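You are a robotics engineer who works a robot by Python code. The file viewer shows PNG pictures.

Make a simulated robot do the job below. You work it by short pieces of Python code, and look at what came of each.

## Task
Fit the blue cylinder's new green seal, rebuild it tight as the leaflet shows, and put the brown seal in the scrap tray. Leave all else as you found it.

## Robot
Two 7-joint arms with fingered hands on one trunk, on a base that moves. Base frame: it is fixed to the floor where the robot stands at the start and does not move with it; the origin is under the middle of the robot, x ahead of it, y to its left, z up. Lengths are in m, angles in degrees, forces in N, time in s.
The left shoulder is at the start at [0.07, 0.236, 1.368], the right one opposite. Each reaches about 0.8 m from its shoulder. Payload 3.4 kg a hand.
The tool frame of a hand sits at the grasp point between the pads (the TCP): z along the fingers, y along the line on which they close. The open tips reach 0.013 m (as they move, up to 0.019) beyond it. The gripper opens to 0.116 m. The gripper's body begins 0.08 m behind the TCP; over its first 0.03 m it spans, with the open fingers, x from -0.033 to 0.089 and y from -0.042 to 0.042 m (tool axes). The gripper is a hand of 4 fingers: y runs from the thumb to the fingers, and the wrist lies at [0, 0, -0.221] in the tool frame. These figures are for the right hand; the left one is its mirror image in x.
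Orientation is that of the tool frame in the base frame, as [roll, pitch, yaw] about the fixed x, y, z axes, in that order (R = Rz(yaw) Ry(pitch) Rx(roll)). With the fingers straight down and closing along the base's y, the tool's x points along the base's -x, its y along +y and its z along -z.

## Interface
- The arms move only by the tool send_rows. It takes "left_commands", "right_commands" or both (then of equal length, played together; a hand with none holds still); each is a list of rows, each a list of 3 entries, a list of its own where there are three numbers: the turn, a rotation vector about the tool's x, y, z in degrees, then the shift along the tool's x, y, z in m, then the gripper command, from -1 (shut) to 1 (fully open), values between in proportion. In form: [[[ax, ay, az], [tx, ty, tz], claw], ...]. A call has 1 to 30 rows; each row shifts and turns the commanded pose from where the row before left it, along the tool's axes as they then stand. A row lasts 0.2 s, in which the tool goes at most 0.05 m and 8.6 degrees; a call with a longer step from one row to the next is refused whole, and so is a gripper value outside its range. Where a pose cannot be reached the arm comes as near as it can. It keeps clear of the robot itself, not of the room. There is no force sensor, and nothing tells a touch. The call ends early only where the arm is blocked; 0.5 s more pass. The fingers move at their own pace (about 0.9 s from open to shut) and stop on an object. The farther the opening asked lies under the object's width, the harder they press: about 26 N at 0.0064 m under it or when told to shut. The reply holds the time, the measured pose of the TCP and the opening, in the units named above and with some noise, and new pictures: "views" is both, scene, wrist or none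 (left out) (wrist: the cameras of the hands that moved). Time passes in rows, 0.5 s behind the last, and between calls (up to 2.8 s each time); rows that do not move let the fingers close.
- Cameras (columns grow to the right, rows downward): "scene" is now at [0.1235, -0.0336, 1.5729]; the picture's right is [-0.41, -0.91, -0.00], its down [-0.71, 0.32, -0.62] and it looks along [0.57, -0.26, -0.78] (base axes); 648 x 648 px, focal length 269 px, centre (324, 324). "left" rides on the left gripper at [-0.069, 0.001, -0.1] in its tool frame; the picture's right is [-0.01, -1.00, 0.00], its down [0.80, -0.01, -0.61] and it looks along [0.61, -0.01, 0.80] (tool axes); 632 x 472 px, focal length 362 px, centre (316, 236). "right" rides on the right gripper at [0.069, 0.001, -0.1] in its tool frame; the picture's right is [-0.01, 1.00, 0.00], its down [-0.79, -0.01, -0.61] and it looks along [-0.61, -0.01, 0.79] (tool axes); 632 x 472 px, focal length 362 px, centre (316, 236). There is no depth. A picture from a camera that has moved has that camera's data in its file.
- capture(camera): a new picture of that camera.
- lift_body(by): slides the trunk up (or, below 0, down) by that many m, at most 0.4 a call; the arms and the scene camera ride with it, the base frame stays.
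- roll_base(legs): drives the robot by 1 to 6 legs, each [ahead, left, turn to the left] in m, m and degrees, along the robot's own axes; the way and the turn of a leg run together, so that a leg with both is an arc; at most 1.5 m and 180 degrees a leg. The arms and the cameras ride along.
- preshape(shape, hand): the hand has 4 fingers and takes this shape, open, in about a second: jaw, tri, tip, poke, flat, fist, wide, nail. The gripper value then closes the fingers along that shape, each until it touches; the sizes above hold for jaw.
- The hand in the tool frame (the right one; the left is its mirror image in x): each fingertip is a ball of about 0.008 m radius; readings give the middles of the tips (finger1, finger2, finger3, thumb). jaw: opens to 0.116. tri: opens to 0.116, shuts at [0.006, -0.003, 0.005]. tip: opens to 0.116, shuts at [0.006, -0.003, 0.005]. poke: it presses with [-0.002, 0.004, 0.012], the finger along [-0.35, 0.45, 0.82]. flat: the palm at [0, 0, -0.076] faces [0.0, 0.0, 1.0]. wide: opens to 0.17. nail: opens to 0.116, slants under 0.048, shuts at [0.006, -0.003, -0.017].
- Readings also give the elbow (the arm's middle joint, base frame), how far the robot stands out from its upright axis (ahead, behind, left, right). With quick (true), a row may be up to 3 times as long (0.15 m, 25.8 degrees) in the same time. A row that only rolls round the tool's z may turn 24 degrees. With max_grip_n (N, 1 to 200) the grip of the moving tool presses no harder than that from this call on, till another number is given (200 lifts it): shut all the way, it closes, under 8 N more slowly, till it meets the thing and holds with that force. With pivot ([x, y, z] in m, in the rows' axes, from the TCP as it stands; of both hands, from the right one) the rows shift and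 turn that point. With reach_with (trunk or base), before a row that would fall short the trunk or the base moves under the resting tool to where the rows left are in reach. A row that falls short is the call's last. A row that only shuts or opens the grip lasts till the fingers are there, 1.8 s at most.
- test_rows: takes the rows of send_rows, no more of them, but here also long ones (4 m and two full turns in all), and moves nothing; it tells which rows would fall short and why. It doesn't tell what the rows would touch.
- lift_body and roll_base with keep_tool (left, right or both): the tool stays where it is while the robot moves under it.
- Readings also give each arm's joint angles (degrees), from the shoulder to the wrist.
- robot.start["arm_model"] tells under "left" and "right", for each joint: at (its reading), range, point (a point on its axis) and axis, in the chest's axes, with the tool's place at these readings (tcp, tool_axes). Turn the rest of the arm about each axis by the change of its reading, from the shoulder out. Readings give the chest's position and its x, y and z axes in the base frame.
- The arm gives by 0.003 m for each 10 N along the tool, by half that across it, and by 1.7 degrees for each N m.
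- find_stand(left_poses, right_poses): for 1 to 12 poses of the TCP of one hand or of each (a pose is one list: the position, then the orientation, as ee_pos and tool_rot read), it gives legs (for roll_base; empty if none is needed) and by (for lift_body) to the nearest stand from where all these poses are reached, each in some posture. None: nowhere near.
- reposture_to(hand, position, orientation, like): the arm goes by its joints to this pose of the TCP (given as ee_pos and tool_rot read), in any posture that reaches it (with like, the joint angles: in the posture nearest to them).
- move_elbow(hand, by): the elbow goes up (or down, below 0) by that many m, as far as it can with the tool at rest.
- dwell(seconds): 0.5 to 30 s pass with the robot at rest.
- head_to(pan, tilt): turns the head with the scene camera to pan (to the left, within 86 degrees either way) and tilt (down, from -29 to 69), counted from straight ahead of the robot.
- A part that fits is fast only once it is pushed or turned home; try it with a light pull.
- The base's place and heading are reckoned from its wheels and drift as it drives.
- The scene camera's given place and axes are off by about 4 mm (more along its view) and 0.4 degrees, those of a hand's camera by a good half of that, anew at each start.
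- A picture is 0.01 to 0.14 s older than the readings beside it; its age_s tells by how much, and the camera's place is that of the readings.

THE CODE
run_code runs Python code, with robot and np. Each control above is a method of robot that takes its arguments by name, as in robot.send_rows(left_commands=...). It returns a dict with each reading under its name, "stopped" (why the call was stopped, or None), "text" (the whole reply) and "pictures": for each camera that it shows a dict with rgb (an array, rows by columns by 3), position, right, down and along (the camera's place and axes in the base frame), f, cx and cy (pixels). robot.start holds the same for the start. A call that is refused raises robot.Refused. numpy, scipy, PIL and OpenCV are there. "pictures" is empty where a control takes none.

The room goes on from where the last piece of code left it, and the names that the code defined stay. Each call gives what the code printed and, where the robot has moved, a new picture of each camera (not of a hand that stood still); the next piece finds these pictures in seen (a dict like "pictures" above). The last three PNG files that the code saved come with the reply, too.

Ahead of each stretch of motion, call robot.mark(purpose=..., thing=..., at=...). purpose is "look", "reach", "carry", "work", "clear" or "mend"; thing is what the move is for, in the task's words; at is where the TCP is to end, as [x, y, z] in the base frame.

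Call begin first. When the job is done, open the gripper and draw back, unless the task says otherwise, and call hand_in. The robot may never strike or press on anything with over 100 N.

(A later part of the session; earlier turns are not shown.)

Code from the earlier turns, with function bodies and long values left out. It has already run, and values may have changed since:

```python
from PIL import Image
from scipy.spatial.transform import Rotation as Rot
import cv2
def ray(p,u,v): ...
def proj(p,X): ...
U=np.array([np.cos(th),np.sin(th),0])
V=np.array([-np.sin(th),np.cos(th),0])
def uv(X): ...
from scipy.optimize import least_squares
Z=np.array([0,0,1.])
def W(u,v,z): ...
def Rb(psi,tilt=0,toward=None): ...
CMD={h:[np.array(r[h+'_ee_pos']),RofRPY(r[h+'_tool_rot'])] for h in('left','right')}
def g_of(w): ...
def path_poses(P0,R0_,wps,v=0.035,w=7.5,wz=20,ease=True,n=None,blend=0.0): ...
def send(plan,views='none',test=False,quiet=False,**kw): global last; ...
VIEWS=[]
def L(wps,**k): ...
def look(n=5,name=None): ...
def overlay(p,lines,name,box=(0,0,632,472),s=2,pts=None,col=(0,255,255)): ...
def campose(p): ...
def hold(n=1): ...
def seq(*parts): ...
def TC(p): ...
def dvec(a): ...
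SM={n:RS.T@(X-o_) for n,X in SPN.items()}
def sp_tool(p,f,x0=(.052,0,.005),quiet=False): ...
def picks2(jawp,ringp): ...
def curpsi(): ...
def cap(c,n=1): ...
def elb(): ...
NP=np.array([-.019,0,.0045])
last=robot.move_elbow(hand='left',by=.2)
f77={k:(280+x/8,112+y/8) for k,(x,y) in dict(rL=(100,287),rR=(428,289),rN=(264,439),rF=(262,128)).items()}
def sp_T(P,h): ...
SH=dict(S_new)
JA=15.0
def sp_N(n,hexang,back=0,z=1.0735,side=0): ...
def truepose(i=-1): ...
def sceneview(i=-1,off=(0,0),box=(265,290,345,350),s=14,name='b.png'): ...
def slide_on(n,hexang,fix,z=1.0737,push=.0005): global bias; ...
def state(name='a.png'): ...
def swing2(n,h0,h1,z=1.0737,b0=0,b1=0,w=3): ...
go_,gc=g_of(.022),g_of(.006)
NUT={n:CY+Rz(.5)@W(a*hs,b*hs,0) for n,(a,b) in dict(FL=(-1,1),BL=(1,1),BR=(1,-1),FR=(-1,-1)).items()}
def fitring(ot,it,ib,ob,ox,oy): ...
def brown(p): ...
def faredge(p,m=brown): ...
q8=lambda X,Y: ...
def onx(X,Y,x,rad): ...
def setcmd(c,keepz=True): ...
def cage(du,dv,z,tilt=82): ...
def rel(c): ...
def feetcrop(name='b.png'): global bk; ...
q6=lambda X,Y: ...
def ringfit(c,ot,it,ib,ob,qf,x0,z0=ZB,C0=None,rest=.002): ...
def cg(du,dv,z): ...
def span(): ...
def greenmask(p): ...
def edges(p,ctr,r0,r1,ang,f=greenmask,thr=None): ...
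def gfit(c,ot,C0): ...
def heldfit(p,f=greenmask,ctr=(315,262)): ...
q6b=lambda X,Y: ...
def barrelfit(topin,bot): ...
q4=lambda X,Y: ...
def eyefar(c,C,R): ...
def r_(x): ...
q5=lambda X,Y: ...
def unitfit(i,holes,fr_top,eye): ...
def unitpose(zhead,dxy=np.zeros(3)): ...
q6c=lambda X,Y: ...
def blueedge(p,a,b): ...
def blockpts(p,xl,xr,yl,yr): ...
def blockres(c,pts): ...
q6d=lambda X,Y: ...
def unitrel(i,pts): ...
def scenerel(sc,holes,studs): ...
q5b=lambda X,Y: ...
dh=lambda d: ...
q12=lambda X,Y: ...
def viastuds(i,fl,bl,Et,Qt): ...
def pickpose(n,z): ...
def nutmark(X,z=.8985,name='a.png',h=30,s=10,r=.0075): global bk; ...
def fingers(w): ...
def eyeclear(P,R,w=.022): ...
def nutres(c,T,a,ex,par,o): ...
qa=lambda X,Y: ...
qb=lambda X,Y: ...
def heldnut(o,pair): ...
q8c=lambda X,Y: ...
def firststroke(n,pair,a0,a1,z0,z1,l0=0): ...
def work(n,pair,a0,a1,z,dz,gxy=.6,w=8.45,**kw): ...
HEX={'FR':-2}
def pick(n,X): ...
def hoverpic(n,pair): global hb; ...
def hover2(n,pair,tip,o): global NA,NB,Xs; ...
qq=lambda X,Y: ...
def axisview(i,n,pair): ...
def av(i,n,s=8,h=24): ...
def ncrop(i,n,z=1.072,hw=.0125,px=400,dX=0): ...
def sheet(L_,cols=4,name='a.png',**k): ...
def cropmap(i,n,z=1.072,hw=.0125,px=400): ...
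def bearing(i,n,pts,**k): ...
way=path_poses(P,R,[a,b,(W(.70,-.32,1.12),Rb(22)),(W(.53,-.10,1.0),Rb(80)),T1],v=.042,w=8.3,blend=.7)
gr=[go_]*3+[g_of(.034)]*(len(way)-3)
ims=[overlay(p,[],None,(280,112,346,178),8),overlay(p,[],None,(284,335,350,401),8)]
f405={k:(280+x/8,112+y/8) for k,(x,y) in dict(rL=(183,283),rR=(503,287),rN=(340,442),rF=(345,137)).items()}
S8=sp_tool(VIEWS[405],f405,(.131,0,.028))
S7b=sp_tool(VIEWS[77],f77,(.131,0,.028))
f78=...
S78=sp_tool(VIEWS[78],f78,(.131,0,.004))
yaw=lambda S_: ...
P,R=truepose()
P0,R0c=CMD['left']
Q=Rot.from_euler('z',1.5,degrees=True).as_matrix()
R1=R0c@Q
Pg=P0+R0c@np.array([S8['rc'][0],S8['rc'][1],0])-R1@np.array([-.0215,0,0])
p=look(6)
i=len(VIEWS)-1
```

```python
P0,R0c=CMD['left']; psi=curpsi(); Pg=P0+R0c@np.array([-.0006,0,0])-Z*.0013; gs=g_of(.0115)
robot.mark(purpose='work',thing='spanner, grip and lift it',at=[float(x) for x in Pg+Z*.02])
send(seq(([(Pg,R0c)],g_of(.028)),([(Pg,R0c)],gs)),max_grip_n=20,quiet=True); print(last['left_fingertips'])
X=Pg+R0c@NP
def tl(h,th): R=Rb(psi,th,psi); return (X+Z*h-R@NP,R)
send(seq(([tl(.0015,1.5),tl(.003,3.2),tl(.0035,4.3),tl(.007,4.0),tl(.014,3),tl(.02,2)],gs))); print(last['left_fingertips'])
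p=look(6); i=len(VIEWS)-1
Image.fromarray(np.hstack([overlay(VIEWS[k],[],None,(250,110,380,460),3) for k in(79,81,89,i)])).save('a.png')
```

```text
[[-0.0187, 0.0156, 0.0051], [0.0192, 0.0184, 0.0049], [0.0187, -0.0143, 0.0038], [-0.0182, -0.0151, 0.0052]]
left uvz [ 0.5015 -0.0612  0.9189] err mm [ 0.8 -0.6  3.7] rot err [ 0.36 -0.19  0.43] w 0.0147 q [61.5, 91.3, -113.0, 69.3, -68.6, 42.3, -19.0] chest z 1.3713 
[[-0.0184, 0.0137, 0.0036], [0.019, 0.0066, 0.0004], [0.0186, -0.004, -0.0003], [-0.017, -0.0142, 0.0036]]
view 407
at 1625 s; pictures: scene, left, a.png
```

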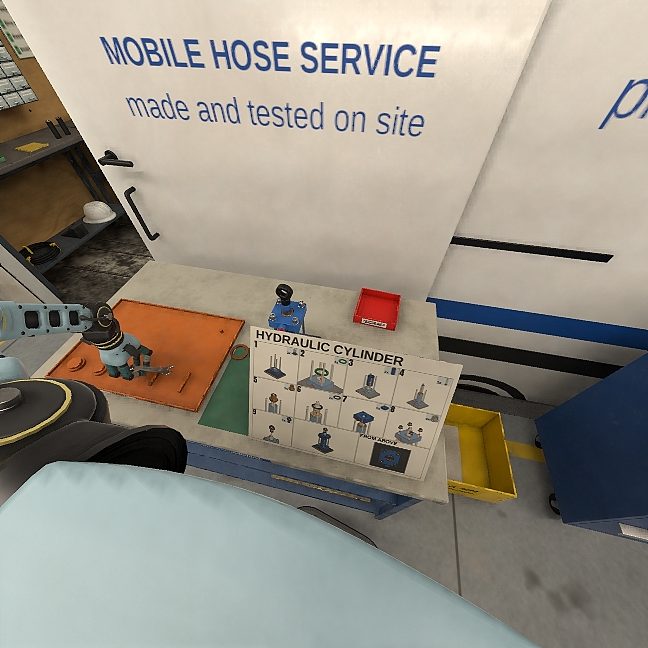

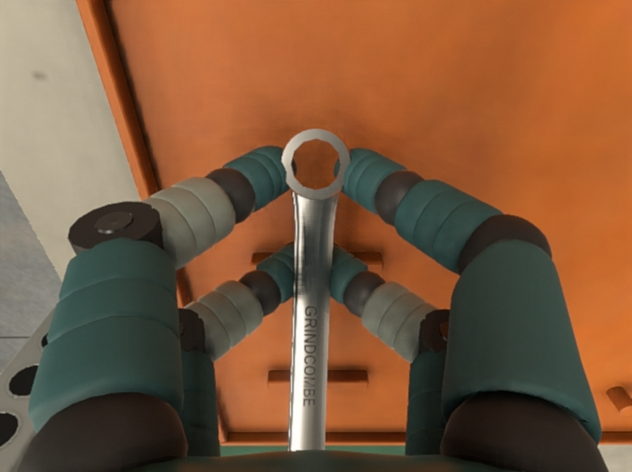

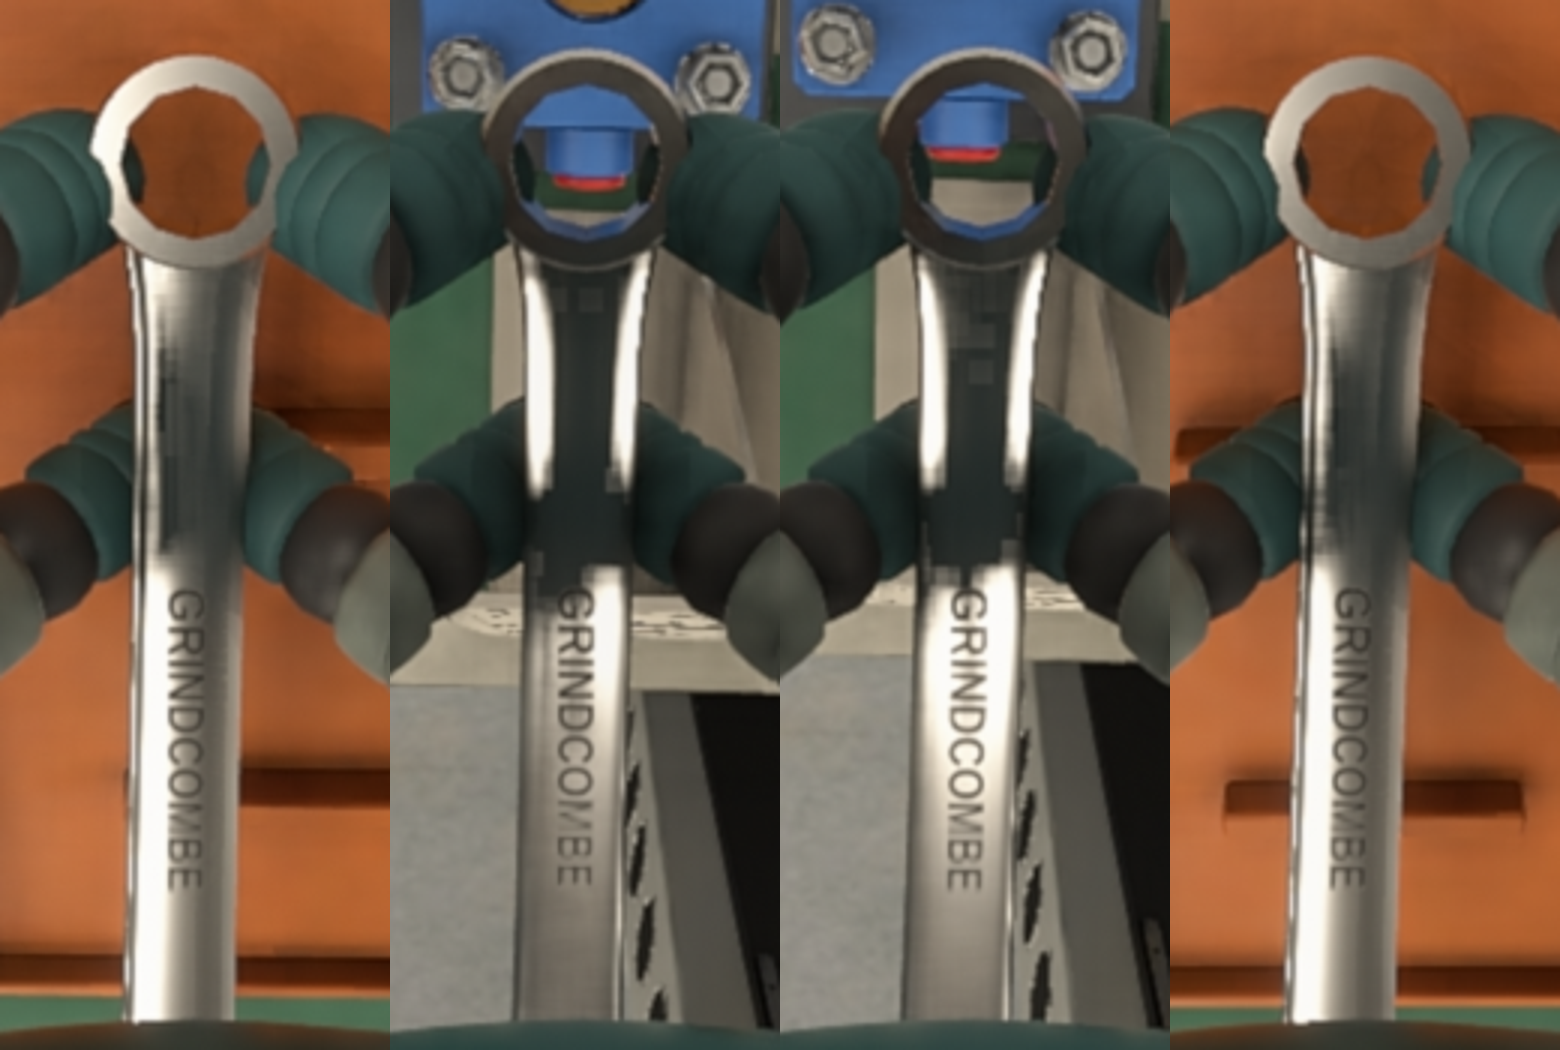

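```python
from scipy import ndimage as ndi
SHref={k:np.array(v) for k,v in SH.items()}
def hp(im):
    g=im.astype(np.float32).mean(2); return ndi.gaussian_filter(g,.6)-ndi.gaussian_filter(g,2.5)
def pshift(a,b,box,r=9):
    x0,y0,x1,y1=box; m=cv2.matchTemplate(b[y0-r:y1+r,x0-r:x1+r],a[y0:y1,x0:x1],cv2.TM_CCOEFF_NORMED); j,k=np.unravel_index(m.argmax(),m.shape)
    f=lambda u,v,w:(u-w)/(2*(u-2*v+w))
    dx=f(*m[j,k-1:k+2]) if 0<k<2*r else 0; dy=f(*m[j-1:j+2,k]) if 0<j<2*r else 0
    return np.array([k-r+dx,j-r+dy]),m.max()
def ringfit(im,c0=(315,164),r0=25.5):
    "inner edge of the ring: centre and size from its top and bottom arcs"
    g=im.astype(float); pts=[]
    for a in np.radians(np.r_[np.arange(30,151,5),np.arange(210,331,5)]):
        rr=np.arange(r0-5,r0+5,.25); xs=c0[0]+rr*np.cos(a); ys=c0[1]+rr*np.sin(a)
        pr=np.array([ndi.map_coordinates(g[...,k],[ys-.5,xs-.5],order=1) for k in range(3)]); d=np.linalg.norm(np.gradient(ndi.gaussian_filter1d(pr,2,axis=1),axis=1),axis=0); k=d[3:-3].argmax()+3; pts.append((xs[k],ys[k]))
    pts=np.array(pts); s=least_squares(lambda x:np.hypot(*(pts-x[:2]).T)-x[2],[*c0,r0],loss='soft_l1',f_scale=.3); return s.x
def spfit(i,ref=79,quiet=False):
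    a,b=hp(VIEWS[ref]['rgb']),hp(VIEWS[i]['rgb']); obs=[]
    for nm,box in(('G',(305,304,320,332)),('O',(305,345,320,375)),('E',(304,386,319,409))):
        d,s=pshift(a,b,box); obs.append((nm,np.array([(box[0]+box[2])/2,(box[1]+box[3])/2]),d,s))
    ra,rb=ringfit(VIEWS[ref]['rgb']),ringfit(VIEWS[i]['rgb'])
    tc=TC(VIEWS[i]); n_=SHref['R'][:,2]
    def onpl(px,X0): o,d=ray(tc,*px); return o+d*((X0-o)@n_)/(d@n_)
    Xs_=[onpl(px,SHref['O']) for _,px,_,_ in obs]+[onpl(ra[:2],SHref['rc'])]; ds=[o[2] for o in obs]+[rb[:2]-ra[:2]]
    T=lambda x,X:Rot.from_rotvec(x[3:]).apply(X-SHref['rc'])+SHref['rc']+x[:3]
    res=lambda x:np.concatenate([(proj(tc,T(x,X))-proj(tc,X)-d)/.25 for X,d in zip(Xs_,ds)]+[[x[0]/.001,x[2]/.0005,x[3]/np.radians(1)]])
    s=least_squares(res,np.zeros(6),x_scale=1e-3); o={k:(Rot.from_rotvec(s.x[3:]).as_matrix()@v if k=='R' else T(s.x,v)) for k,v in SHref.items()}
    if not quiet: print(i,[(n,d.round(1).tolist(),round(float(sc),2)) for n,_,d,sc in obs],'ring',(rb-ra).round(2),'rot',np.degrees(s.x[3:]).round(2),'seat',(o['nut']*1000).round(1))
    return o
for k in(81,82,84,85,87,88,89): spfit(k)
SH=spfit(407)
```

```text
81 [('G', [-0.1, -0.4], 0.63), ('O', [-0.1, -0.7], 0.75), ('E', [-0.2, -0.9], 0.72)] ring [ 0.06 -0.52  0.  ] rot [ 0.01 -0.33  0.07] seat [118.4  -0.6 -51.9]
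82 [('G', [-0.2, -0.2], 0.56), ('O', [-0.3, -0.3], 0.72), ('E', [-0.3, -0.8], 0.43)] ring [ 0.5   0.06 -0.04] rot [-0.08 -0.34  0.22] seat [118.6  -0.4 -51.8]
84 [('G', [2.9, -2.0], 0.5), ('O', [1.1, -2.0], 0.7), ('E', [-0.3, -2.1], 0.43)] ring [-0.89 -0.98  1.66] rot [ 2.7  -0.25 -1.16] seat [118.5  -1.4 -51.4]
85 [('G', [3.3, -1.9], 0.43), ('O', [3.2, -1.5], 0.58), ('E', [3.0, -1.1], 0.75)] ring [ 2.74 -3.09  0.3 ] rot [ 0.28  0.23 -0.35] seat [117.3  -2.2 -52.8]
87 [('G', [5.8, -0.4], 0.45), ('O', [5.7, -0.7], 0.62), ('E', [-4.3, -1.2], 0.49)] ring [ 2.96 -1.43 -0.68] rot [ 6.54 -0.23 -1.37] seat [118.   -0.1 -52.2]
88 [('G', [2.7, 0.9], 0.31), ('O', [2.9, 1.3], 0.76), ('E', [2.6, 1.6], 0.5)] ring [ 2.76 -0.54 -0.09] rot [ 0.09  0.46 -0.18] seat [117.7  -1.9 -53.9]
89 [('G', [0.9, -0.1], 0.8), ('O', [0.2, 0.1], 0.82), ('E', [-0.2, 0.2], 0.8)] ring [ 1.33 -2.14 -1.19] rot [0.48 0.15 0.13] seat [117.4  -0.4 -53.3]
407 [('G', [-1.4, -0.6], 0.83), ('O', [-2.0, -0.6], 0.93), ('E', [-2.6, -0.6], 0.89)] ring [ 0.78 -0.06 -0.15] rot [ 0.12 -0.05  0.79] seat [118.5   1.1 -52.1]
at 1625 s; pictures: none, as the robot has not moved
```

```python
def handpts(w=.012):
    f=fingers(w); box=np.array([[x,y,z,.0] for x in(-.036,0,.036) for y in(-.047,0,.047) for z in(-.08,-.10,-.125,-.16,-.2)]); camb=np.array([[x,y,z,0.] for x in(-.092,-.06) for y in(-.03,.03) for z in(-.085,-.125)])
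    return np.vstack([f,box,camb])
LEAF=np.array([W(.549+(1.147-z)*(.59-.549)/(1.147-.881)*k,v,z) for v in np.arange(-.42,-.845,-.005) for z in np.arange(1.147,1.0,-.005) for k in(0,1)])
def leafclear(P,R):
    f=handpts(); X=f[:,:3]@R.T+P; return round(float((np.linalg.norm(X[:,None]-LEAF[None],axis=2).min(1)-f[:,3]).min()*1000))
bias=np.zeros(3)
print([(a,leafclear(*sp_N('FL',a)),eyeclear(*sp_N('FL',a),.012)) for a in(157,147,130,90,70)])
print([(a,leafclear(*sp_N('FR',a)),eyeclear(*sp_N('FR',a),.012)) for a in(-27,-60,-85,-90,-95,-100)])
P,R=truepose(); bias=P-CMD['left'][0]; print(uv(bias)*1000)
t=sp_N('FL',147,.027,1.0745); t0=sp_N('FL',147,.07,1.082)
wps=[sp_T(W(.50,-.075,.97),92),sp_T(W(.505,-.19,1.055),115),t0,t]
poses=path_poses(*CMD['left'],wps,v=.03,w=7,blend=1.2); print(len(poses),[uv(P+R@SH['nut']).round(3).tolist() for P,R in poses],min(leafclear(*q) for q in poses))
tt=send(seq((poses+[sp_N('FL',147,0)]+swing2('FL',147,80,w=7),gs)),test=True)
```

```text
[(157, 6, 85.9), (147, 13, 84.7), (130, 34, 81.1), (90, 83, 63.6), (70, 105, 51.5)]
[(-27, 107, 42.9), (-60, 63, 63.2), (-85, 18, 76.3), (-90, 7, 78.2), (-95, -3, 79.9), (-100, -8, 81.5)]
[0.1452 0.2575 2.4012]
14 [[0.498, -0.186, 0.966], [0.502, -0.194, 0.971], [0.507, -0.204, 0.976], [0.515, -0.219, 0.989], [0.527, -0.24, 1.007], [0.538, -0.261, 1.025], [0.55, -0.282, 1.042], [0.56, -0.303, 1.057], [0.567, -0.325, 1.066], [0.573, -0.348, 1.072], [0.58, -0.37, 1.076], [0.594, -0.388, 1.076], [0.608, -0.405, 1.074], [0.619, -0.413, 1.072]] 20
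every row is in reach
left fingertips at the last pose, as now bent (base frame): [[0.608, -0.428, 1.066], [0.593, -0.463, 1.055], [0.601, -0.469, 1.056], [0.63, -0.445, 1.066]]
at 1625 s; pictures: scene
```

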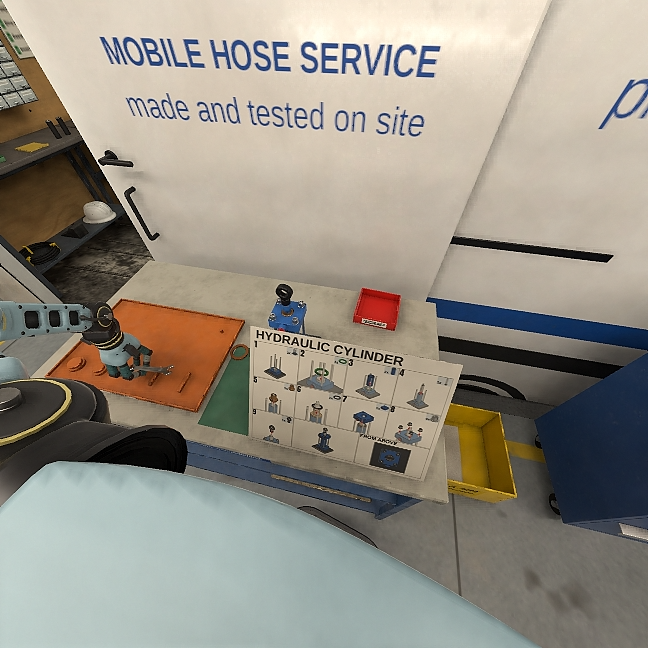

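```python
robot.mark(purpose='reach',thing='front-left flange nut, with the spanner',at=[float(x) for x in sp_N('FL',147)[0]])
send(seq((poses,gs),(poses[-1:],gs))); elb(); p=state(); print(last['left_fingertips']); spfit(len(VIEWS)-1)
sceneview(off=(-.7,-3.65),box=(240,285,320,345),name='b.png')
Image.fromarray(p['rgb']).resize((1264,944),Image.LANCZOS).save('a.png')
```

```text
left uvz [ 0.5305 -0.3207  1.0666] err mm [ 1.  -1.6  3.4] rot err [ 0.29 -0.12  0.49] w 0.0148 q [70.4, 82.0, -87.4, 113.7, -100.4, 95.8, 90.1] chest z 1.3756 
elbow [ 0.347 -0.191  1.357] wrist [ 0.581 -0.377  1.274] forearm-leaflet 0.138
view 408
h 132.0 hand lag (along, across, up) mm [-1.4  0.8  0.5] tips y [ 13.5   6.3  -4.6 -14.2]
[[-0.0196, 0.0135, 0.0028], [0.019, 0.0063, 0.0001], [0.0193, -0.0046, 0.0], [-0.0194, -0.0142, 0.0044]]
408 [('G', [0.2, -1.4], 0.53), ('O', [-0.2, -2.2], 0.72), ('E', [-0.7, -3.1], 0.71)] ring [ 0.95 -1.68 -1.98] rot [ 0.35 -1.03  0.24] seat [118.4  -0.2 -50.5]
jaw seat [ 0.6197 -0.4133  1.0744]
at 1630 s; pictures: scene, left, b.png, a.png
```

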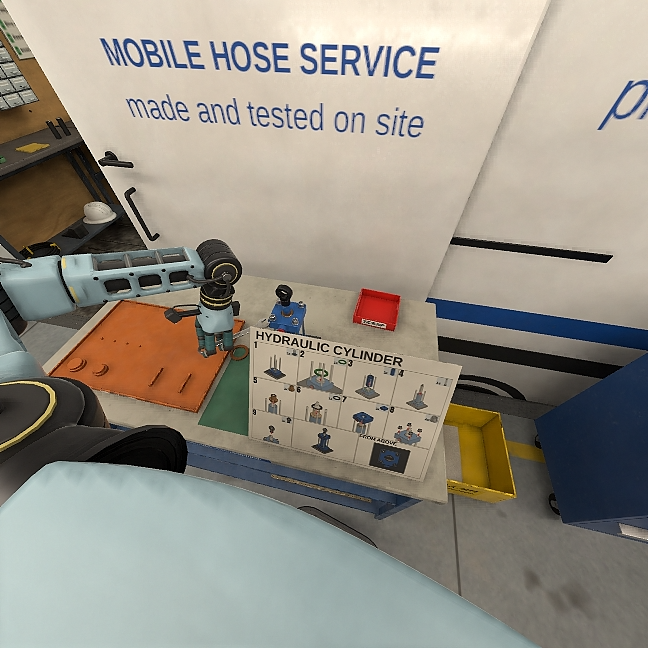

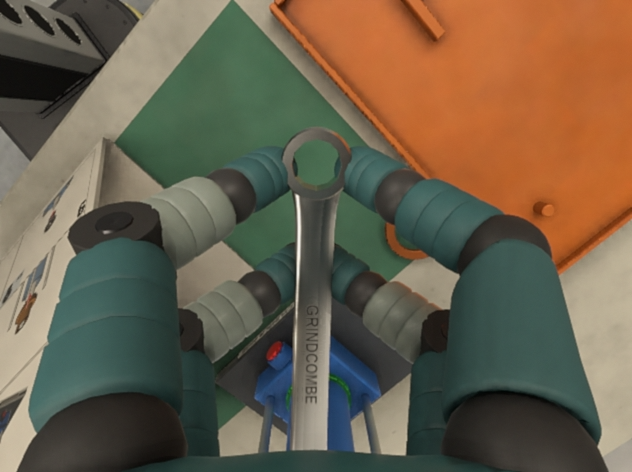

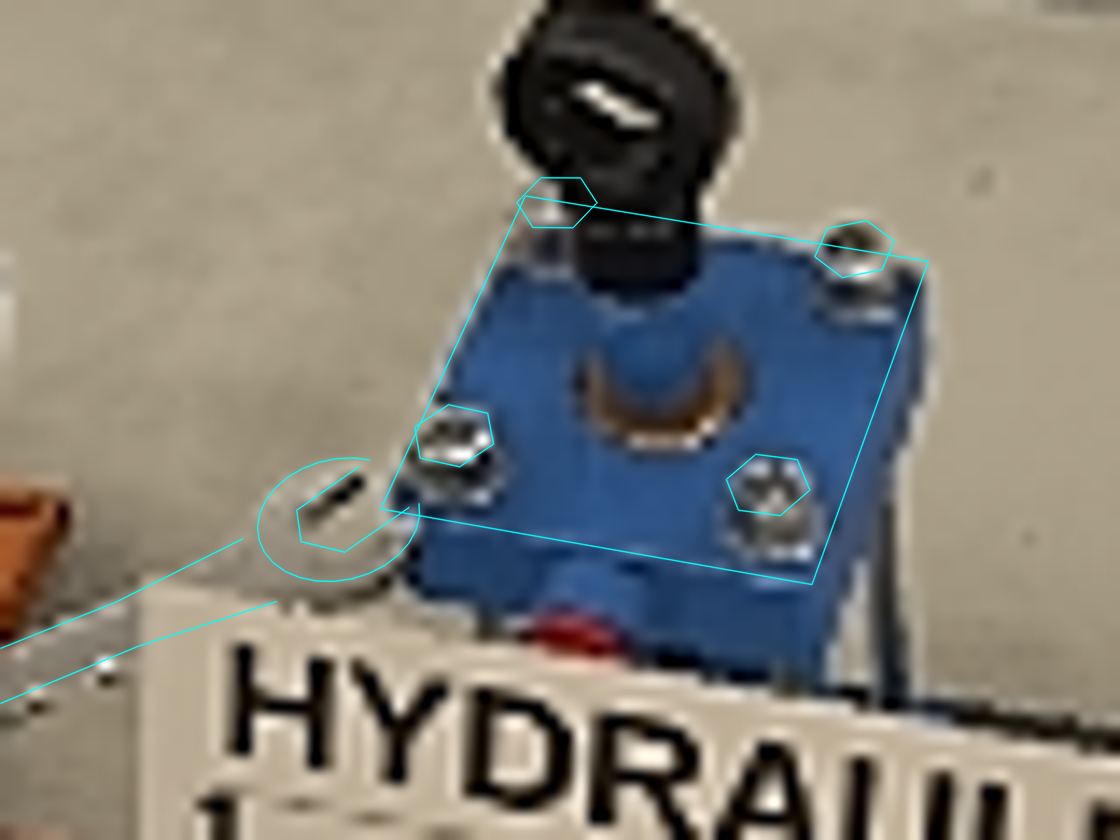

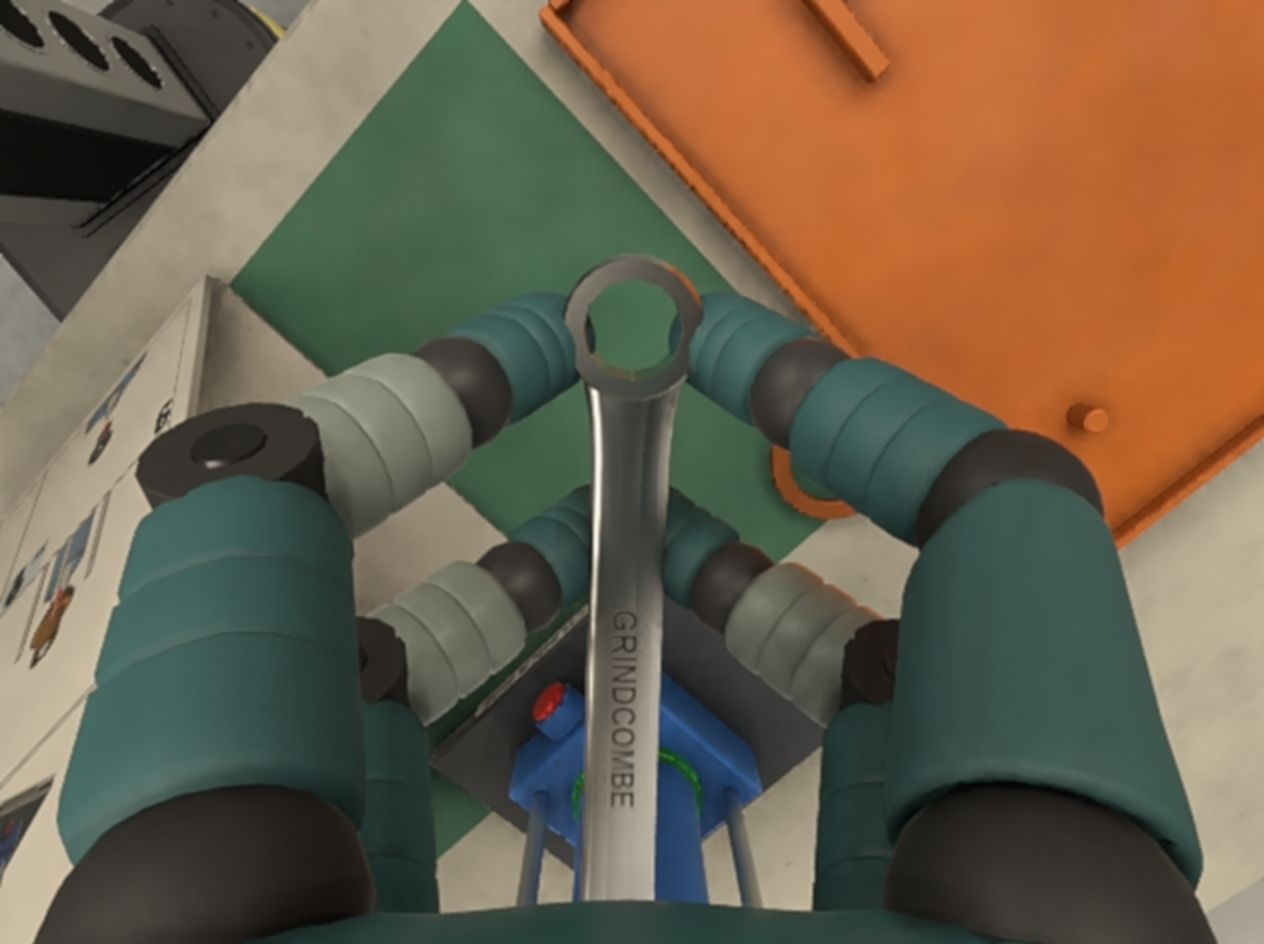

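```python
def gm(im):
    g=ndi.gaussian_filter(im.astype(np.float32),(.7,.7,0)); m=np.sqrt(sum(ndi.sobel(g[...,k],0)**2+ndi.sobel(g[...,k],1)**2 for k in range(3))); return np.tanh(m/60).astype(np.float32)
def ringfit2(im):
    "ring as inner 12-gon and outer circle, by edge strength"
    E=gm(im); a=np.radians(np.r_[np.arange(35,146,3),np.arange(215,326,3)]); b=np.radians(np.r_[np.arange(60,121,3),np.arange(195,346,3)])
    def sc(x):
        rp=x[2]*np.cos(np.pi/12)/np.cos((a+np.pi/12)%(np.pi/6)-np.pi/12+np.pi/12-np.pi/12) if 0 else x[2]*np.cos(np.pi/12)/np.cos(a%(np.pi/6)-np.pi/12)
        ro=x[2]*1.385
        xs=np.r_[x[0]+rp*np.cos(a),x[0]+ro*np.cos(b)]; ys=np.r_[x[1]+rp*np.sin(a)*1.02,x[1]+ro*np.sin(b)*1.02]
        return -ndi.map_coordinates(E,[ys-.5,xs-.5],order=1).mean()
    from scipy.optimize import minimize
    x0=min(([x,y,r] for x in np.arange(310,321,1.) for y in np.arange(158,169,1.) for r in(24.5,25.2)),key=sc); s=minimize(sc,x0,method='Nelder-Mead',options=dict(initial_simplex=np.vstack([x0,x0+np.eye(3)*.4]))); return s.x
ringfit=ringfit2
for k in(79,81,82,85,89,407,408): print(k,ringfit(VIEWS[k]['rgb']).round(2))
SH=spfit(408); sceneview(off=(-.9,-3.55),box=(250,300,290,330),s=28,name='b.png')
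```

```text
79 [314.63 164.    25.27]
81 [315.31 164.91  25.47]
82 [315.62 164.2   25.83]
85 [318.3  161.02  26.  ]
89 [317.46 164.5   25.63]
407 [315.34 164.44  25.37]
408 [316.76 165.28  25.25]
408 [('G', [0.2, -1.4], 0.53), ('O', [-0.2, -2.2], 0.72), ('E', [-0.7, -3.1], 0.71)] ring [ 2.13  1.29 -0.02] rot [ 0.04 -1.06  0.61] seat [119.7   0.2 -49.6]
jaw seat [ 0.6206 -0.4128  1.0716]
at 1630 s; pictures: b.png
```

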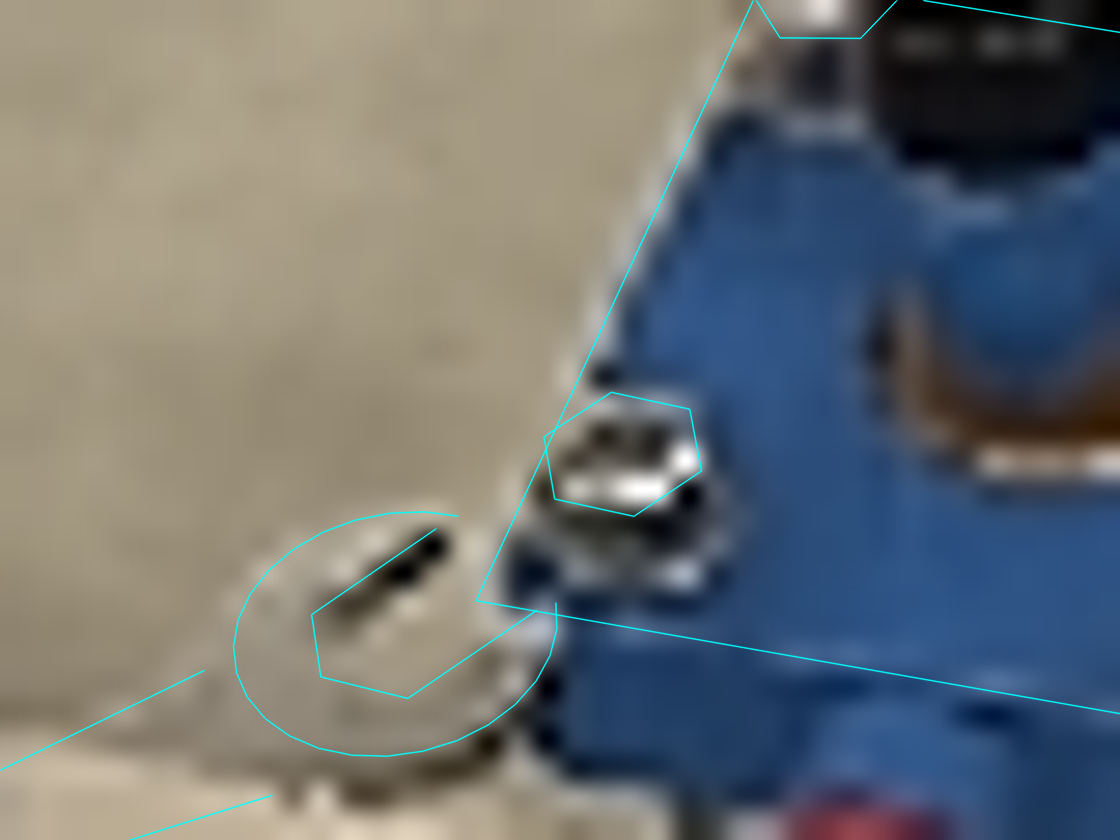

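```python
def mon(n,show=True):
    p=look(6); i=len(VIEWS)-1; P,R=truepose(); Pc,Rc=CMD['left']; hh=Rc@SH['R'][:,0]; h=np.degrees(np.arctan2(hh@V,hh@U)); e=P-bias-Pc
    S_=spfit(i,quiet=True); hs=R@S_['R'][:,0]; ring=P+R@S_['rc']; seat=P+R@S_['nut']; d=ring-(NUT[n]+Z*1.07); off=np.degrees(np.arctan2(SM['nut'][1],SM['rc'][0]))
    print('cmd hexang',round(h+JA,1),'by ring',round(np.degrees(np.arctan2(d@V,d@U))+off+JA,1),'by shank',round(np.degrees(np.arctan2(hs@V,hs@U))+JA,1),'lag along/across/up',np.round([e@dvec(h)*1000,e@dvec(h+90)*1000,e[2]*1000],1),'\n   seat-nut',np.round([(seat-NUT[n])@dvec(h)*1000,(seat-NUT[n])@dvec(h+90)*1000,seat[2]*1000],1),'ring y',round(S_['rc'][1]*1000,1),'seat in tool',(S_['nut']*1000).round(1),'tips',np.round(np.array(p['tips'])[:,1]*1000,1),'tilt',np.round(np.array(last['chest axes'])[2,:2]*1000,1))
    p['scene']=cap('scene',8); p['S']=S_; return p
robot.mark(purpose='work',thing='tighten the front-left flange nut with the spanner',at=[float(x) for x in sp_N('FL',90)[0]])
slide_on('FL',147,W(0,0,0),z=1.0740,push=.0003); p=mon('FL'); sceneview(off=(-.9,-3.55),box=(250,300,290,330),s=20,name='a.png')
```

```text
bias [ 1.1 -0.7  2.3]
view 409
cmd hexang 147.0 by ring 147.7 by shank 147.3 lag along/across/up [ 2.5  1.1 -0.9] 
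   seat-nut [   2.5    0.2 1071. ] ring y -1.0 seat in tool [119.7   0.7 -48.6] tips [ 14.2   7.4  -6.6 -14.2] tilt [ 2.4 -0.2]
jaw seat [ 0.6402 -0.4252  1.072 ]
at 1632 s; pictures: scene, left, a.png
```

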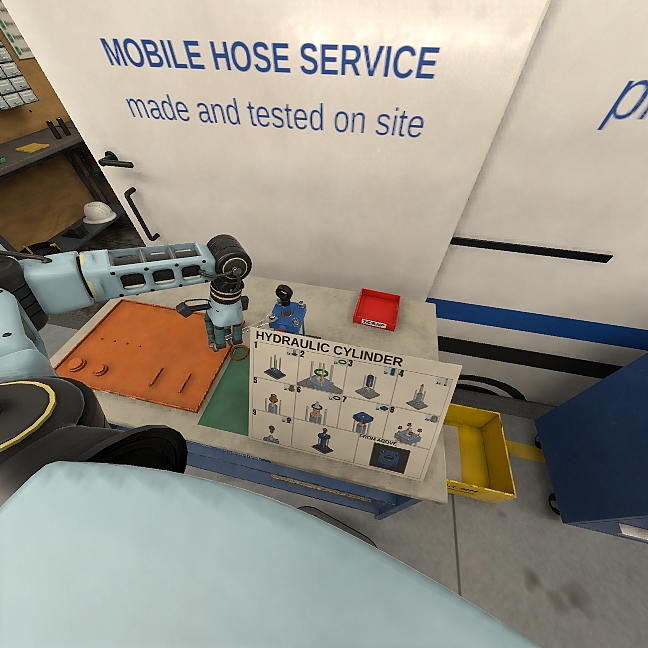

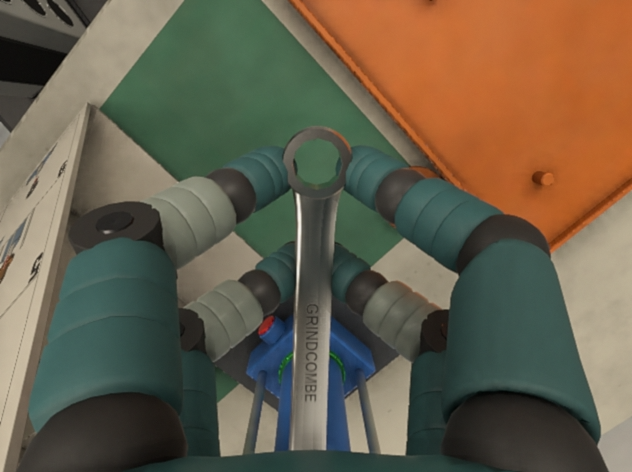

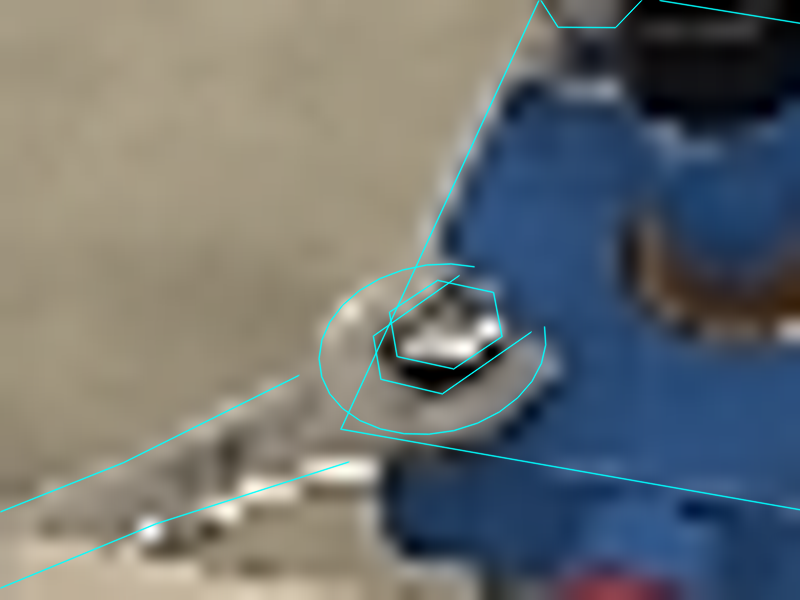

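```python
print([(k,VIEWS[k]['w'],np.round(np.array(VIEWS[k]['tips'])*1000,1).tolist()) for k in(81,84,407,408,409)])
Image.fromarray(np.hstack([overlay(VIEWS[k],[],None,(255,115,375,330),3.3) for k in(82,407,408,409)])).save('a.png')
r=robot.test_rows(left_commands=[[[0,0,0],[0,0,0],float(gs)]]); print(r['text'])
```

```text
[(81, 0.0155, [[-18.6, 12.7, 2.4], [18.2, 6.1, 1.7], [18.7, -3.8, 0.1], [-19.2, -13.1, 2.8]]), (84, 0.0162, [[-18.8, 11.2, 3.2], [19.8, 4.8, -0.7], [18.9, -5.4, -0.2], [-19.0, -15.2, 3.7]]), (407, 0.0147, [[-18.4, 13.7, 3.6], [19.0, 6.6, 0.4], [18.6, -4.0, -0.3], [-17.0, -14.2, 3.6]]), (408, 0.0148, [[-19.6, 13.5, 2.8], [19.0, 6.3, 0.1], [19.3, -4.6, 0.0], [-19.4, -14.2, 4.4]]), (409, 0.0136, [[-19.0, 14.2, 2.1], [18.8, 7.4, 0.6], [19.1, -6.6, 0.3], [-19.4, -14.2, 4.4]])]
every row is in reach
left fingertips at the last pose, as now bent (base frame): [[0.443, -0.438, 1.067], [0.468, -0.465, 1.056], [0.479, -0.458, 1.056], [0.466, -0.423, 1.066]]
at 1632 s; pictures: scene, a.png
```

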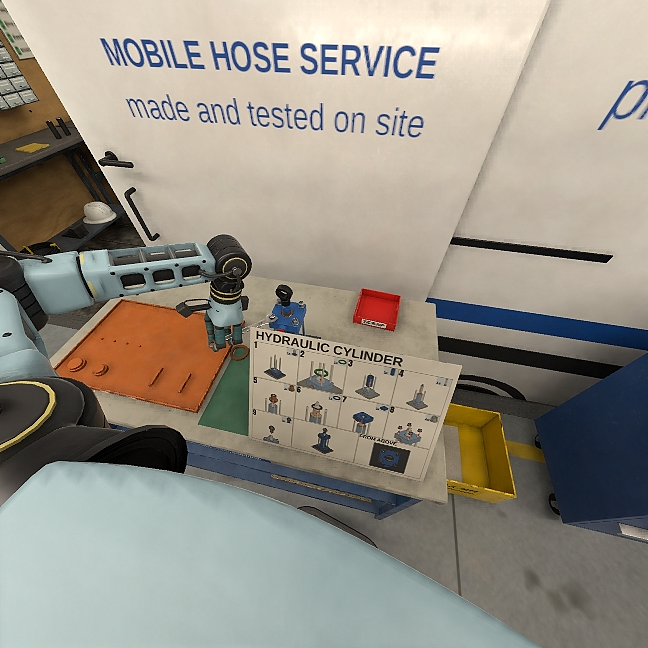

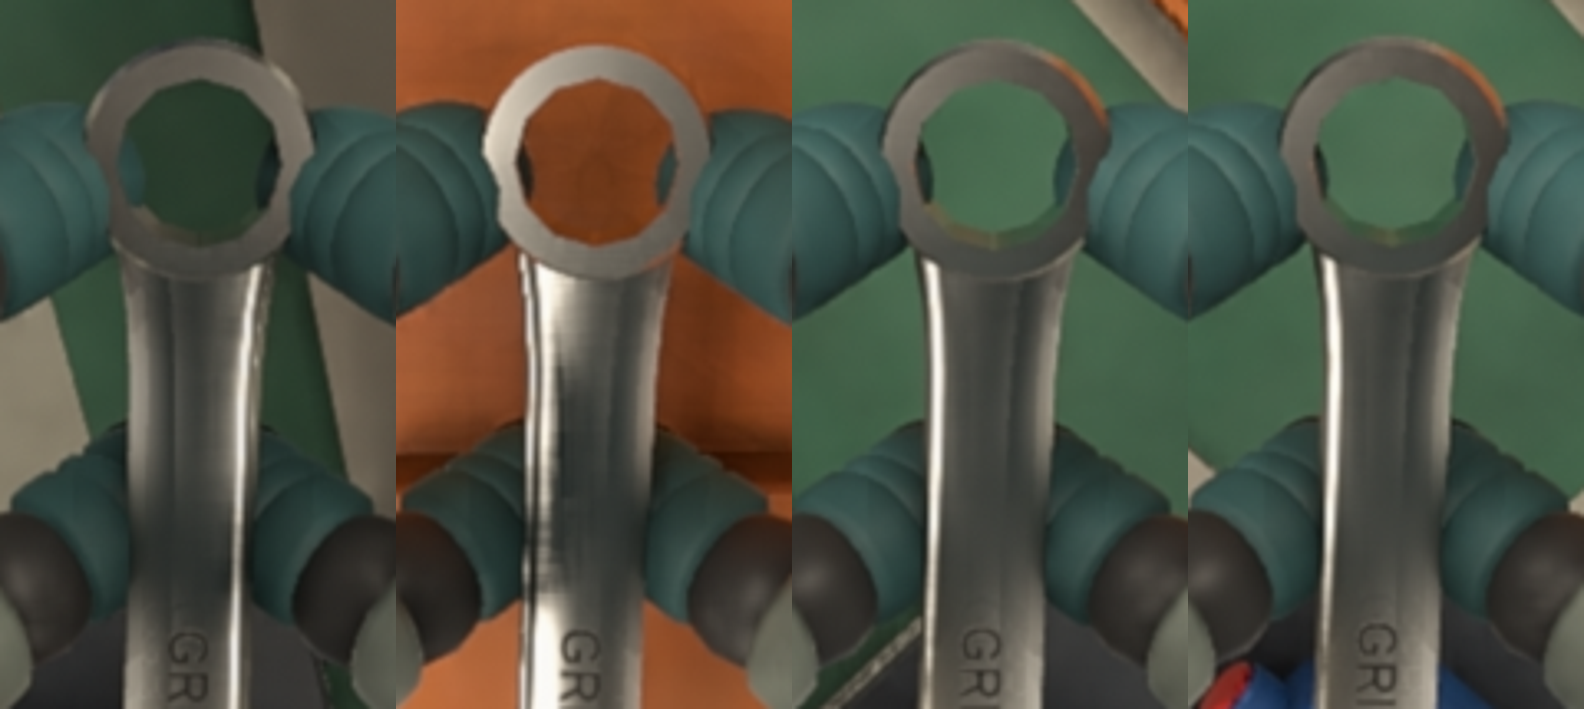

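```python
gs=g_of(.008)
send(seq((hold(1),gs)),max_grip_n=18,quiet=True); print(last['left_grip_width'],last['left_fingertips'])
p=mon('FL')
Image.fromarray(np.hstack([overlay(VIEWS[k],[],None,(255,115,375,420),3) for k in(82,409,len(VIEWS)-1)])).save('a.png')
```

```text
0.0131 [[-0.0191, 0.0123, 0.0029], [0.0193, 0.0059, 0.0007], [0.019, -0.0041, 0.0011], [-0.0191, -0.0133, 0.0036]]
view 410
cmd hexang 147.0 by ring 147.8 by shank 147.5 lag along/across/up [ 1.   1.  -1.9] 
   seat-nut [   0.9   -0.  1070.7] ring y -0.7 seat in tool [119.5   0.6 -49.4] tips [ 12.3   5.9  -4.1 -13.3] tilt [ 2.4 -0.1]
at 1633 s; pictures: scene, a.png
```

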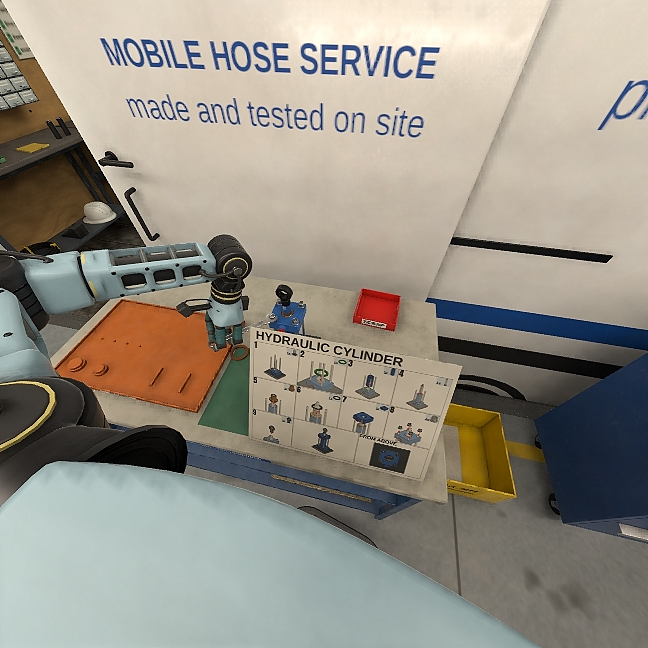

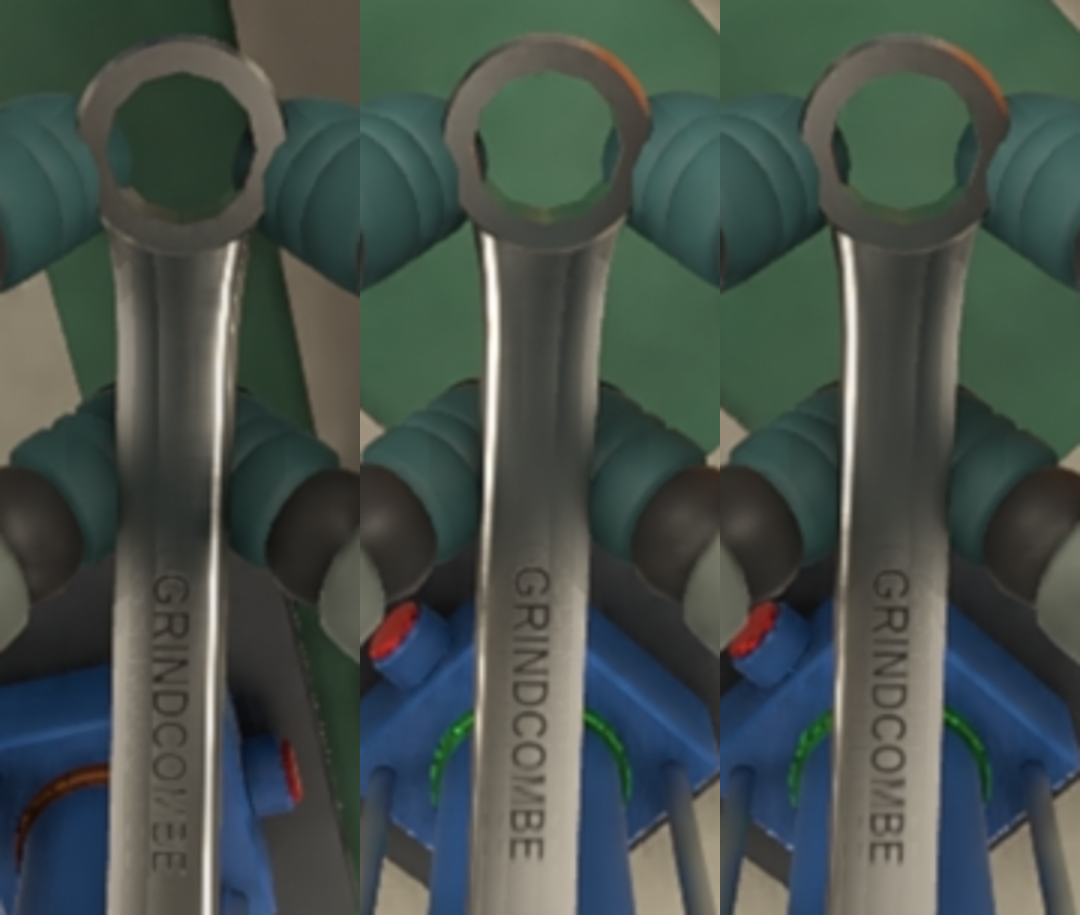

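```python
bias=bias+W(0,0,-.0015)
send(seq((swing2('FL',147,112,z=1.0740,b0=-.0003,b1=-.0003,w=4),gs)),quiet=True); p=mon('FL'); sceneview(off=(-.9,-3.55),box=(245,295,295,332),s=18,name='a.png')
```

```text
view 411
cmd hexang 112.0 by ring 112.0 by shank 110.7 lag along/across/up [ 0.9 -0.6 -0.8] 
   seat-nut [   1.3    2.3 1086.2] ring y -1.0 seat in tool [114.1   3.5 -62.8] tips [ 12.3   5.9  -4.1 -13.3] tilt [2.7 0.5]
jaw seat [ 0.6426 -0.4263  1.072 ]
at 1636 s; pictures: scene, left, a.png
```

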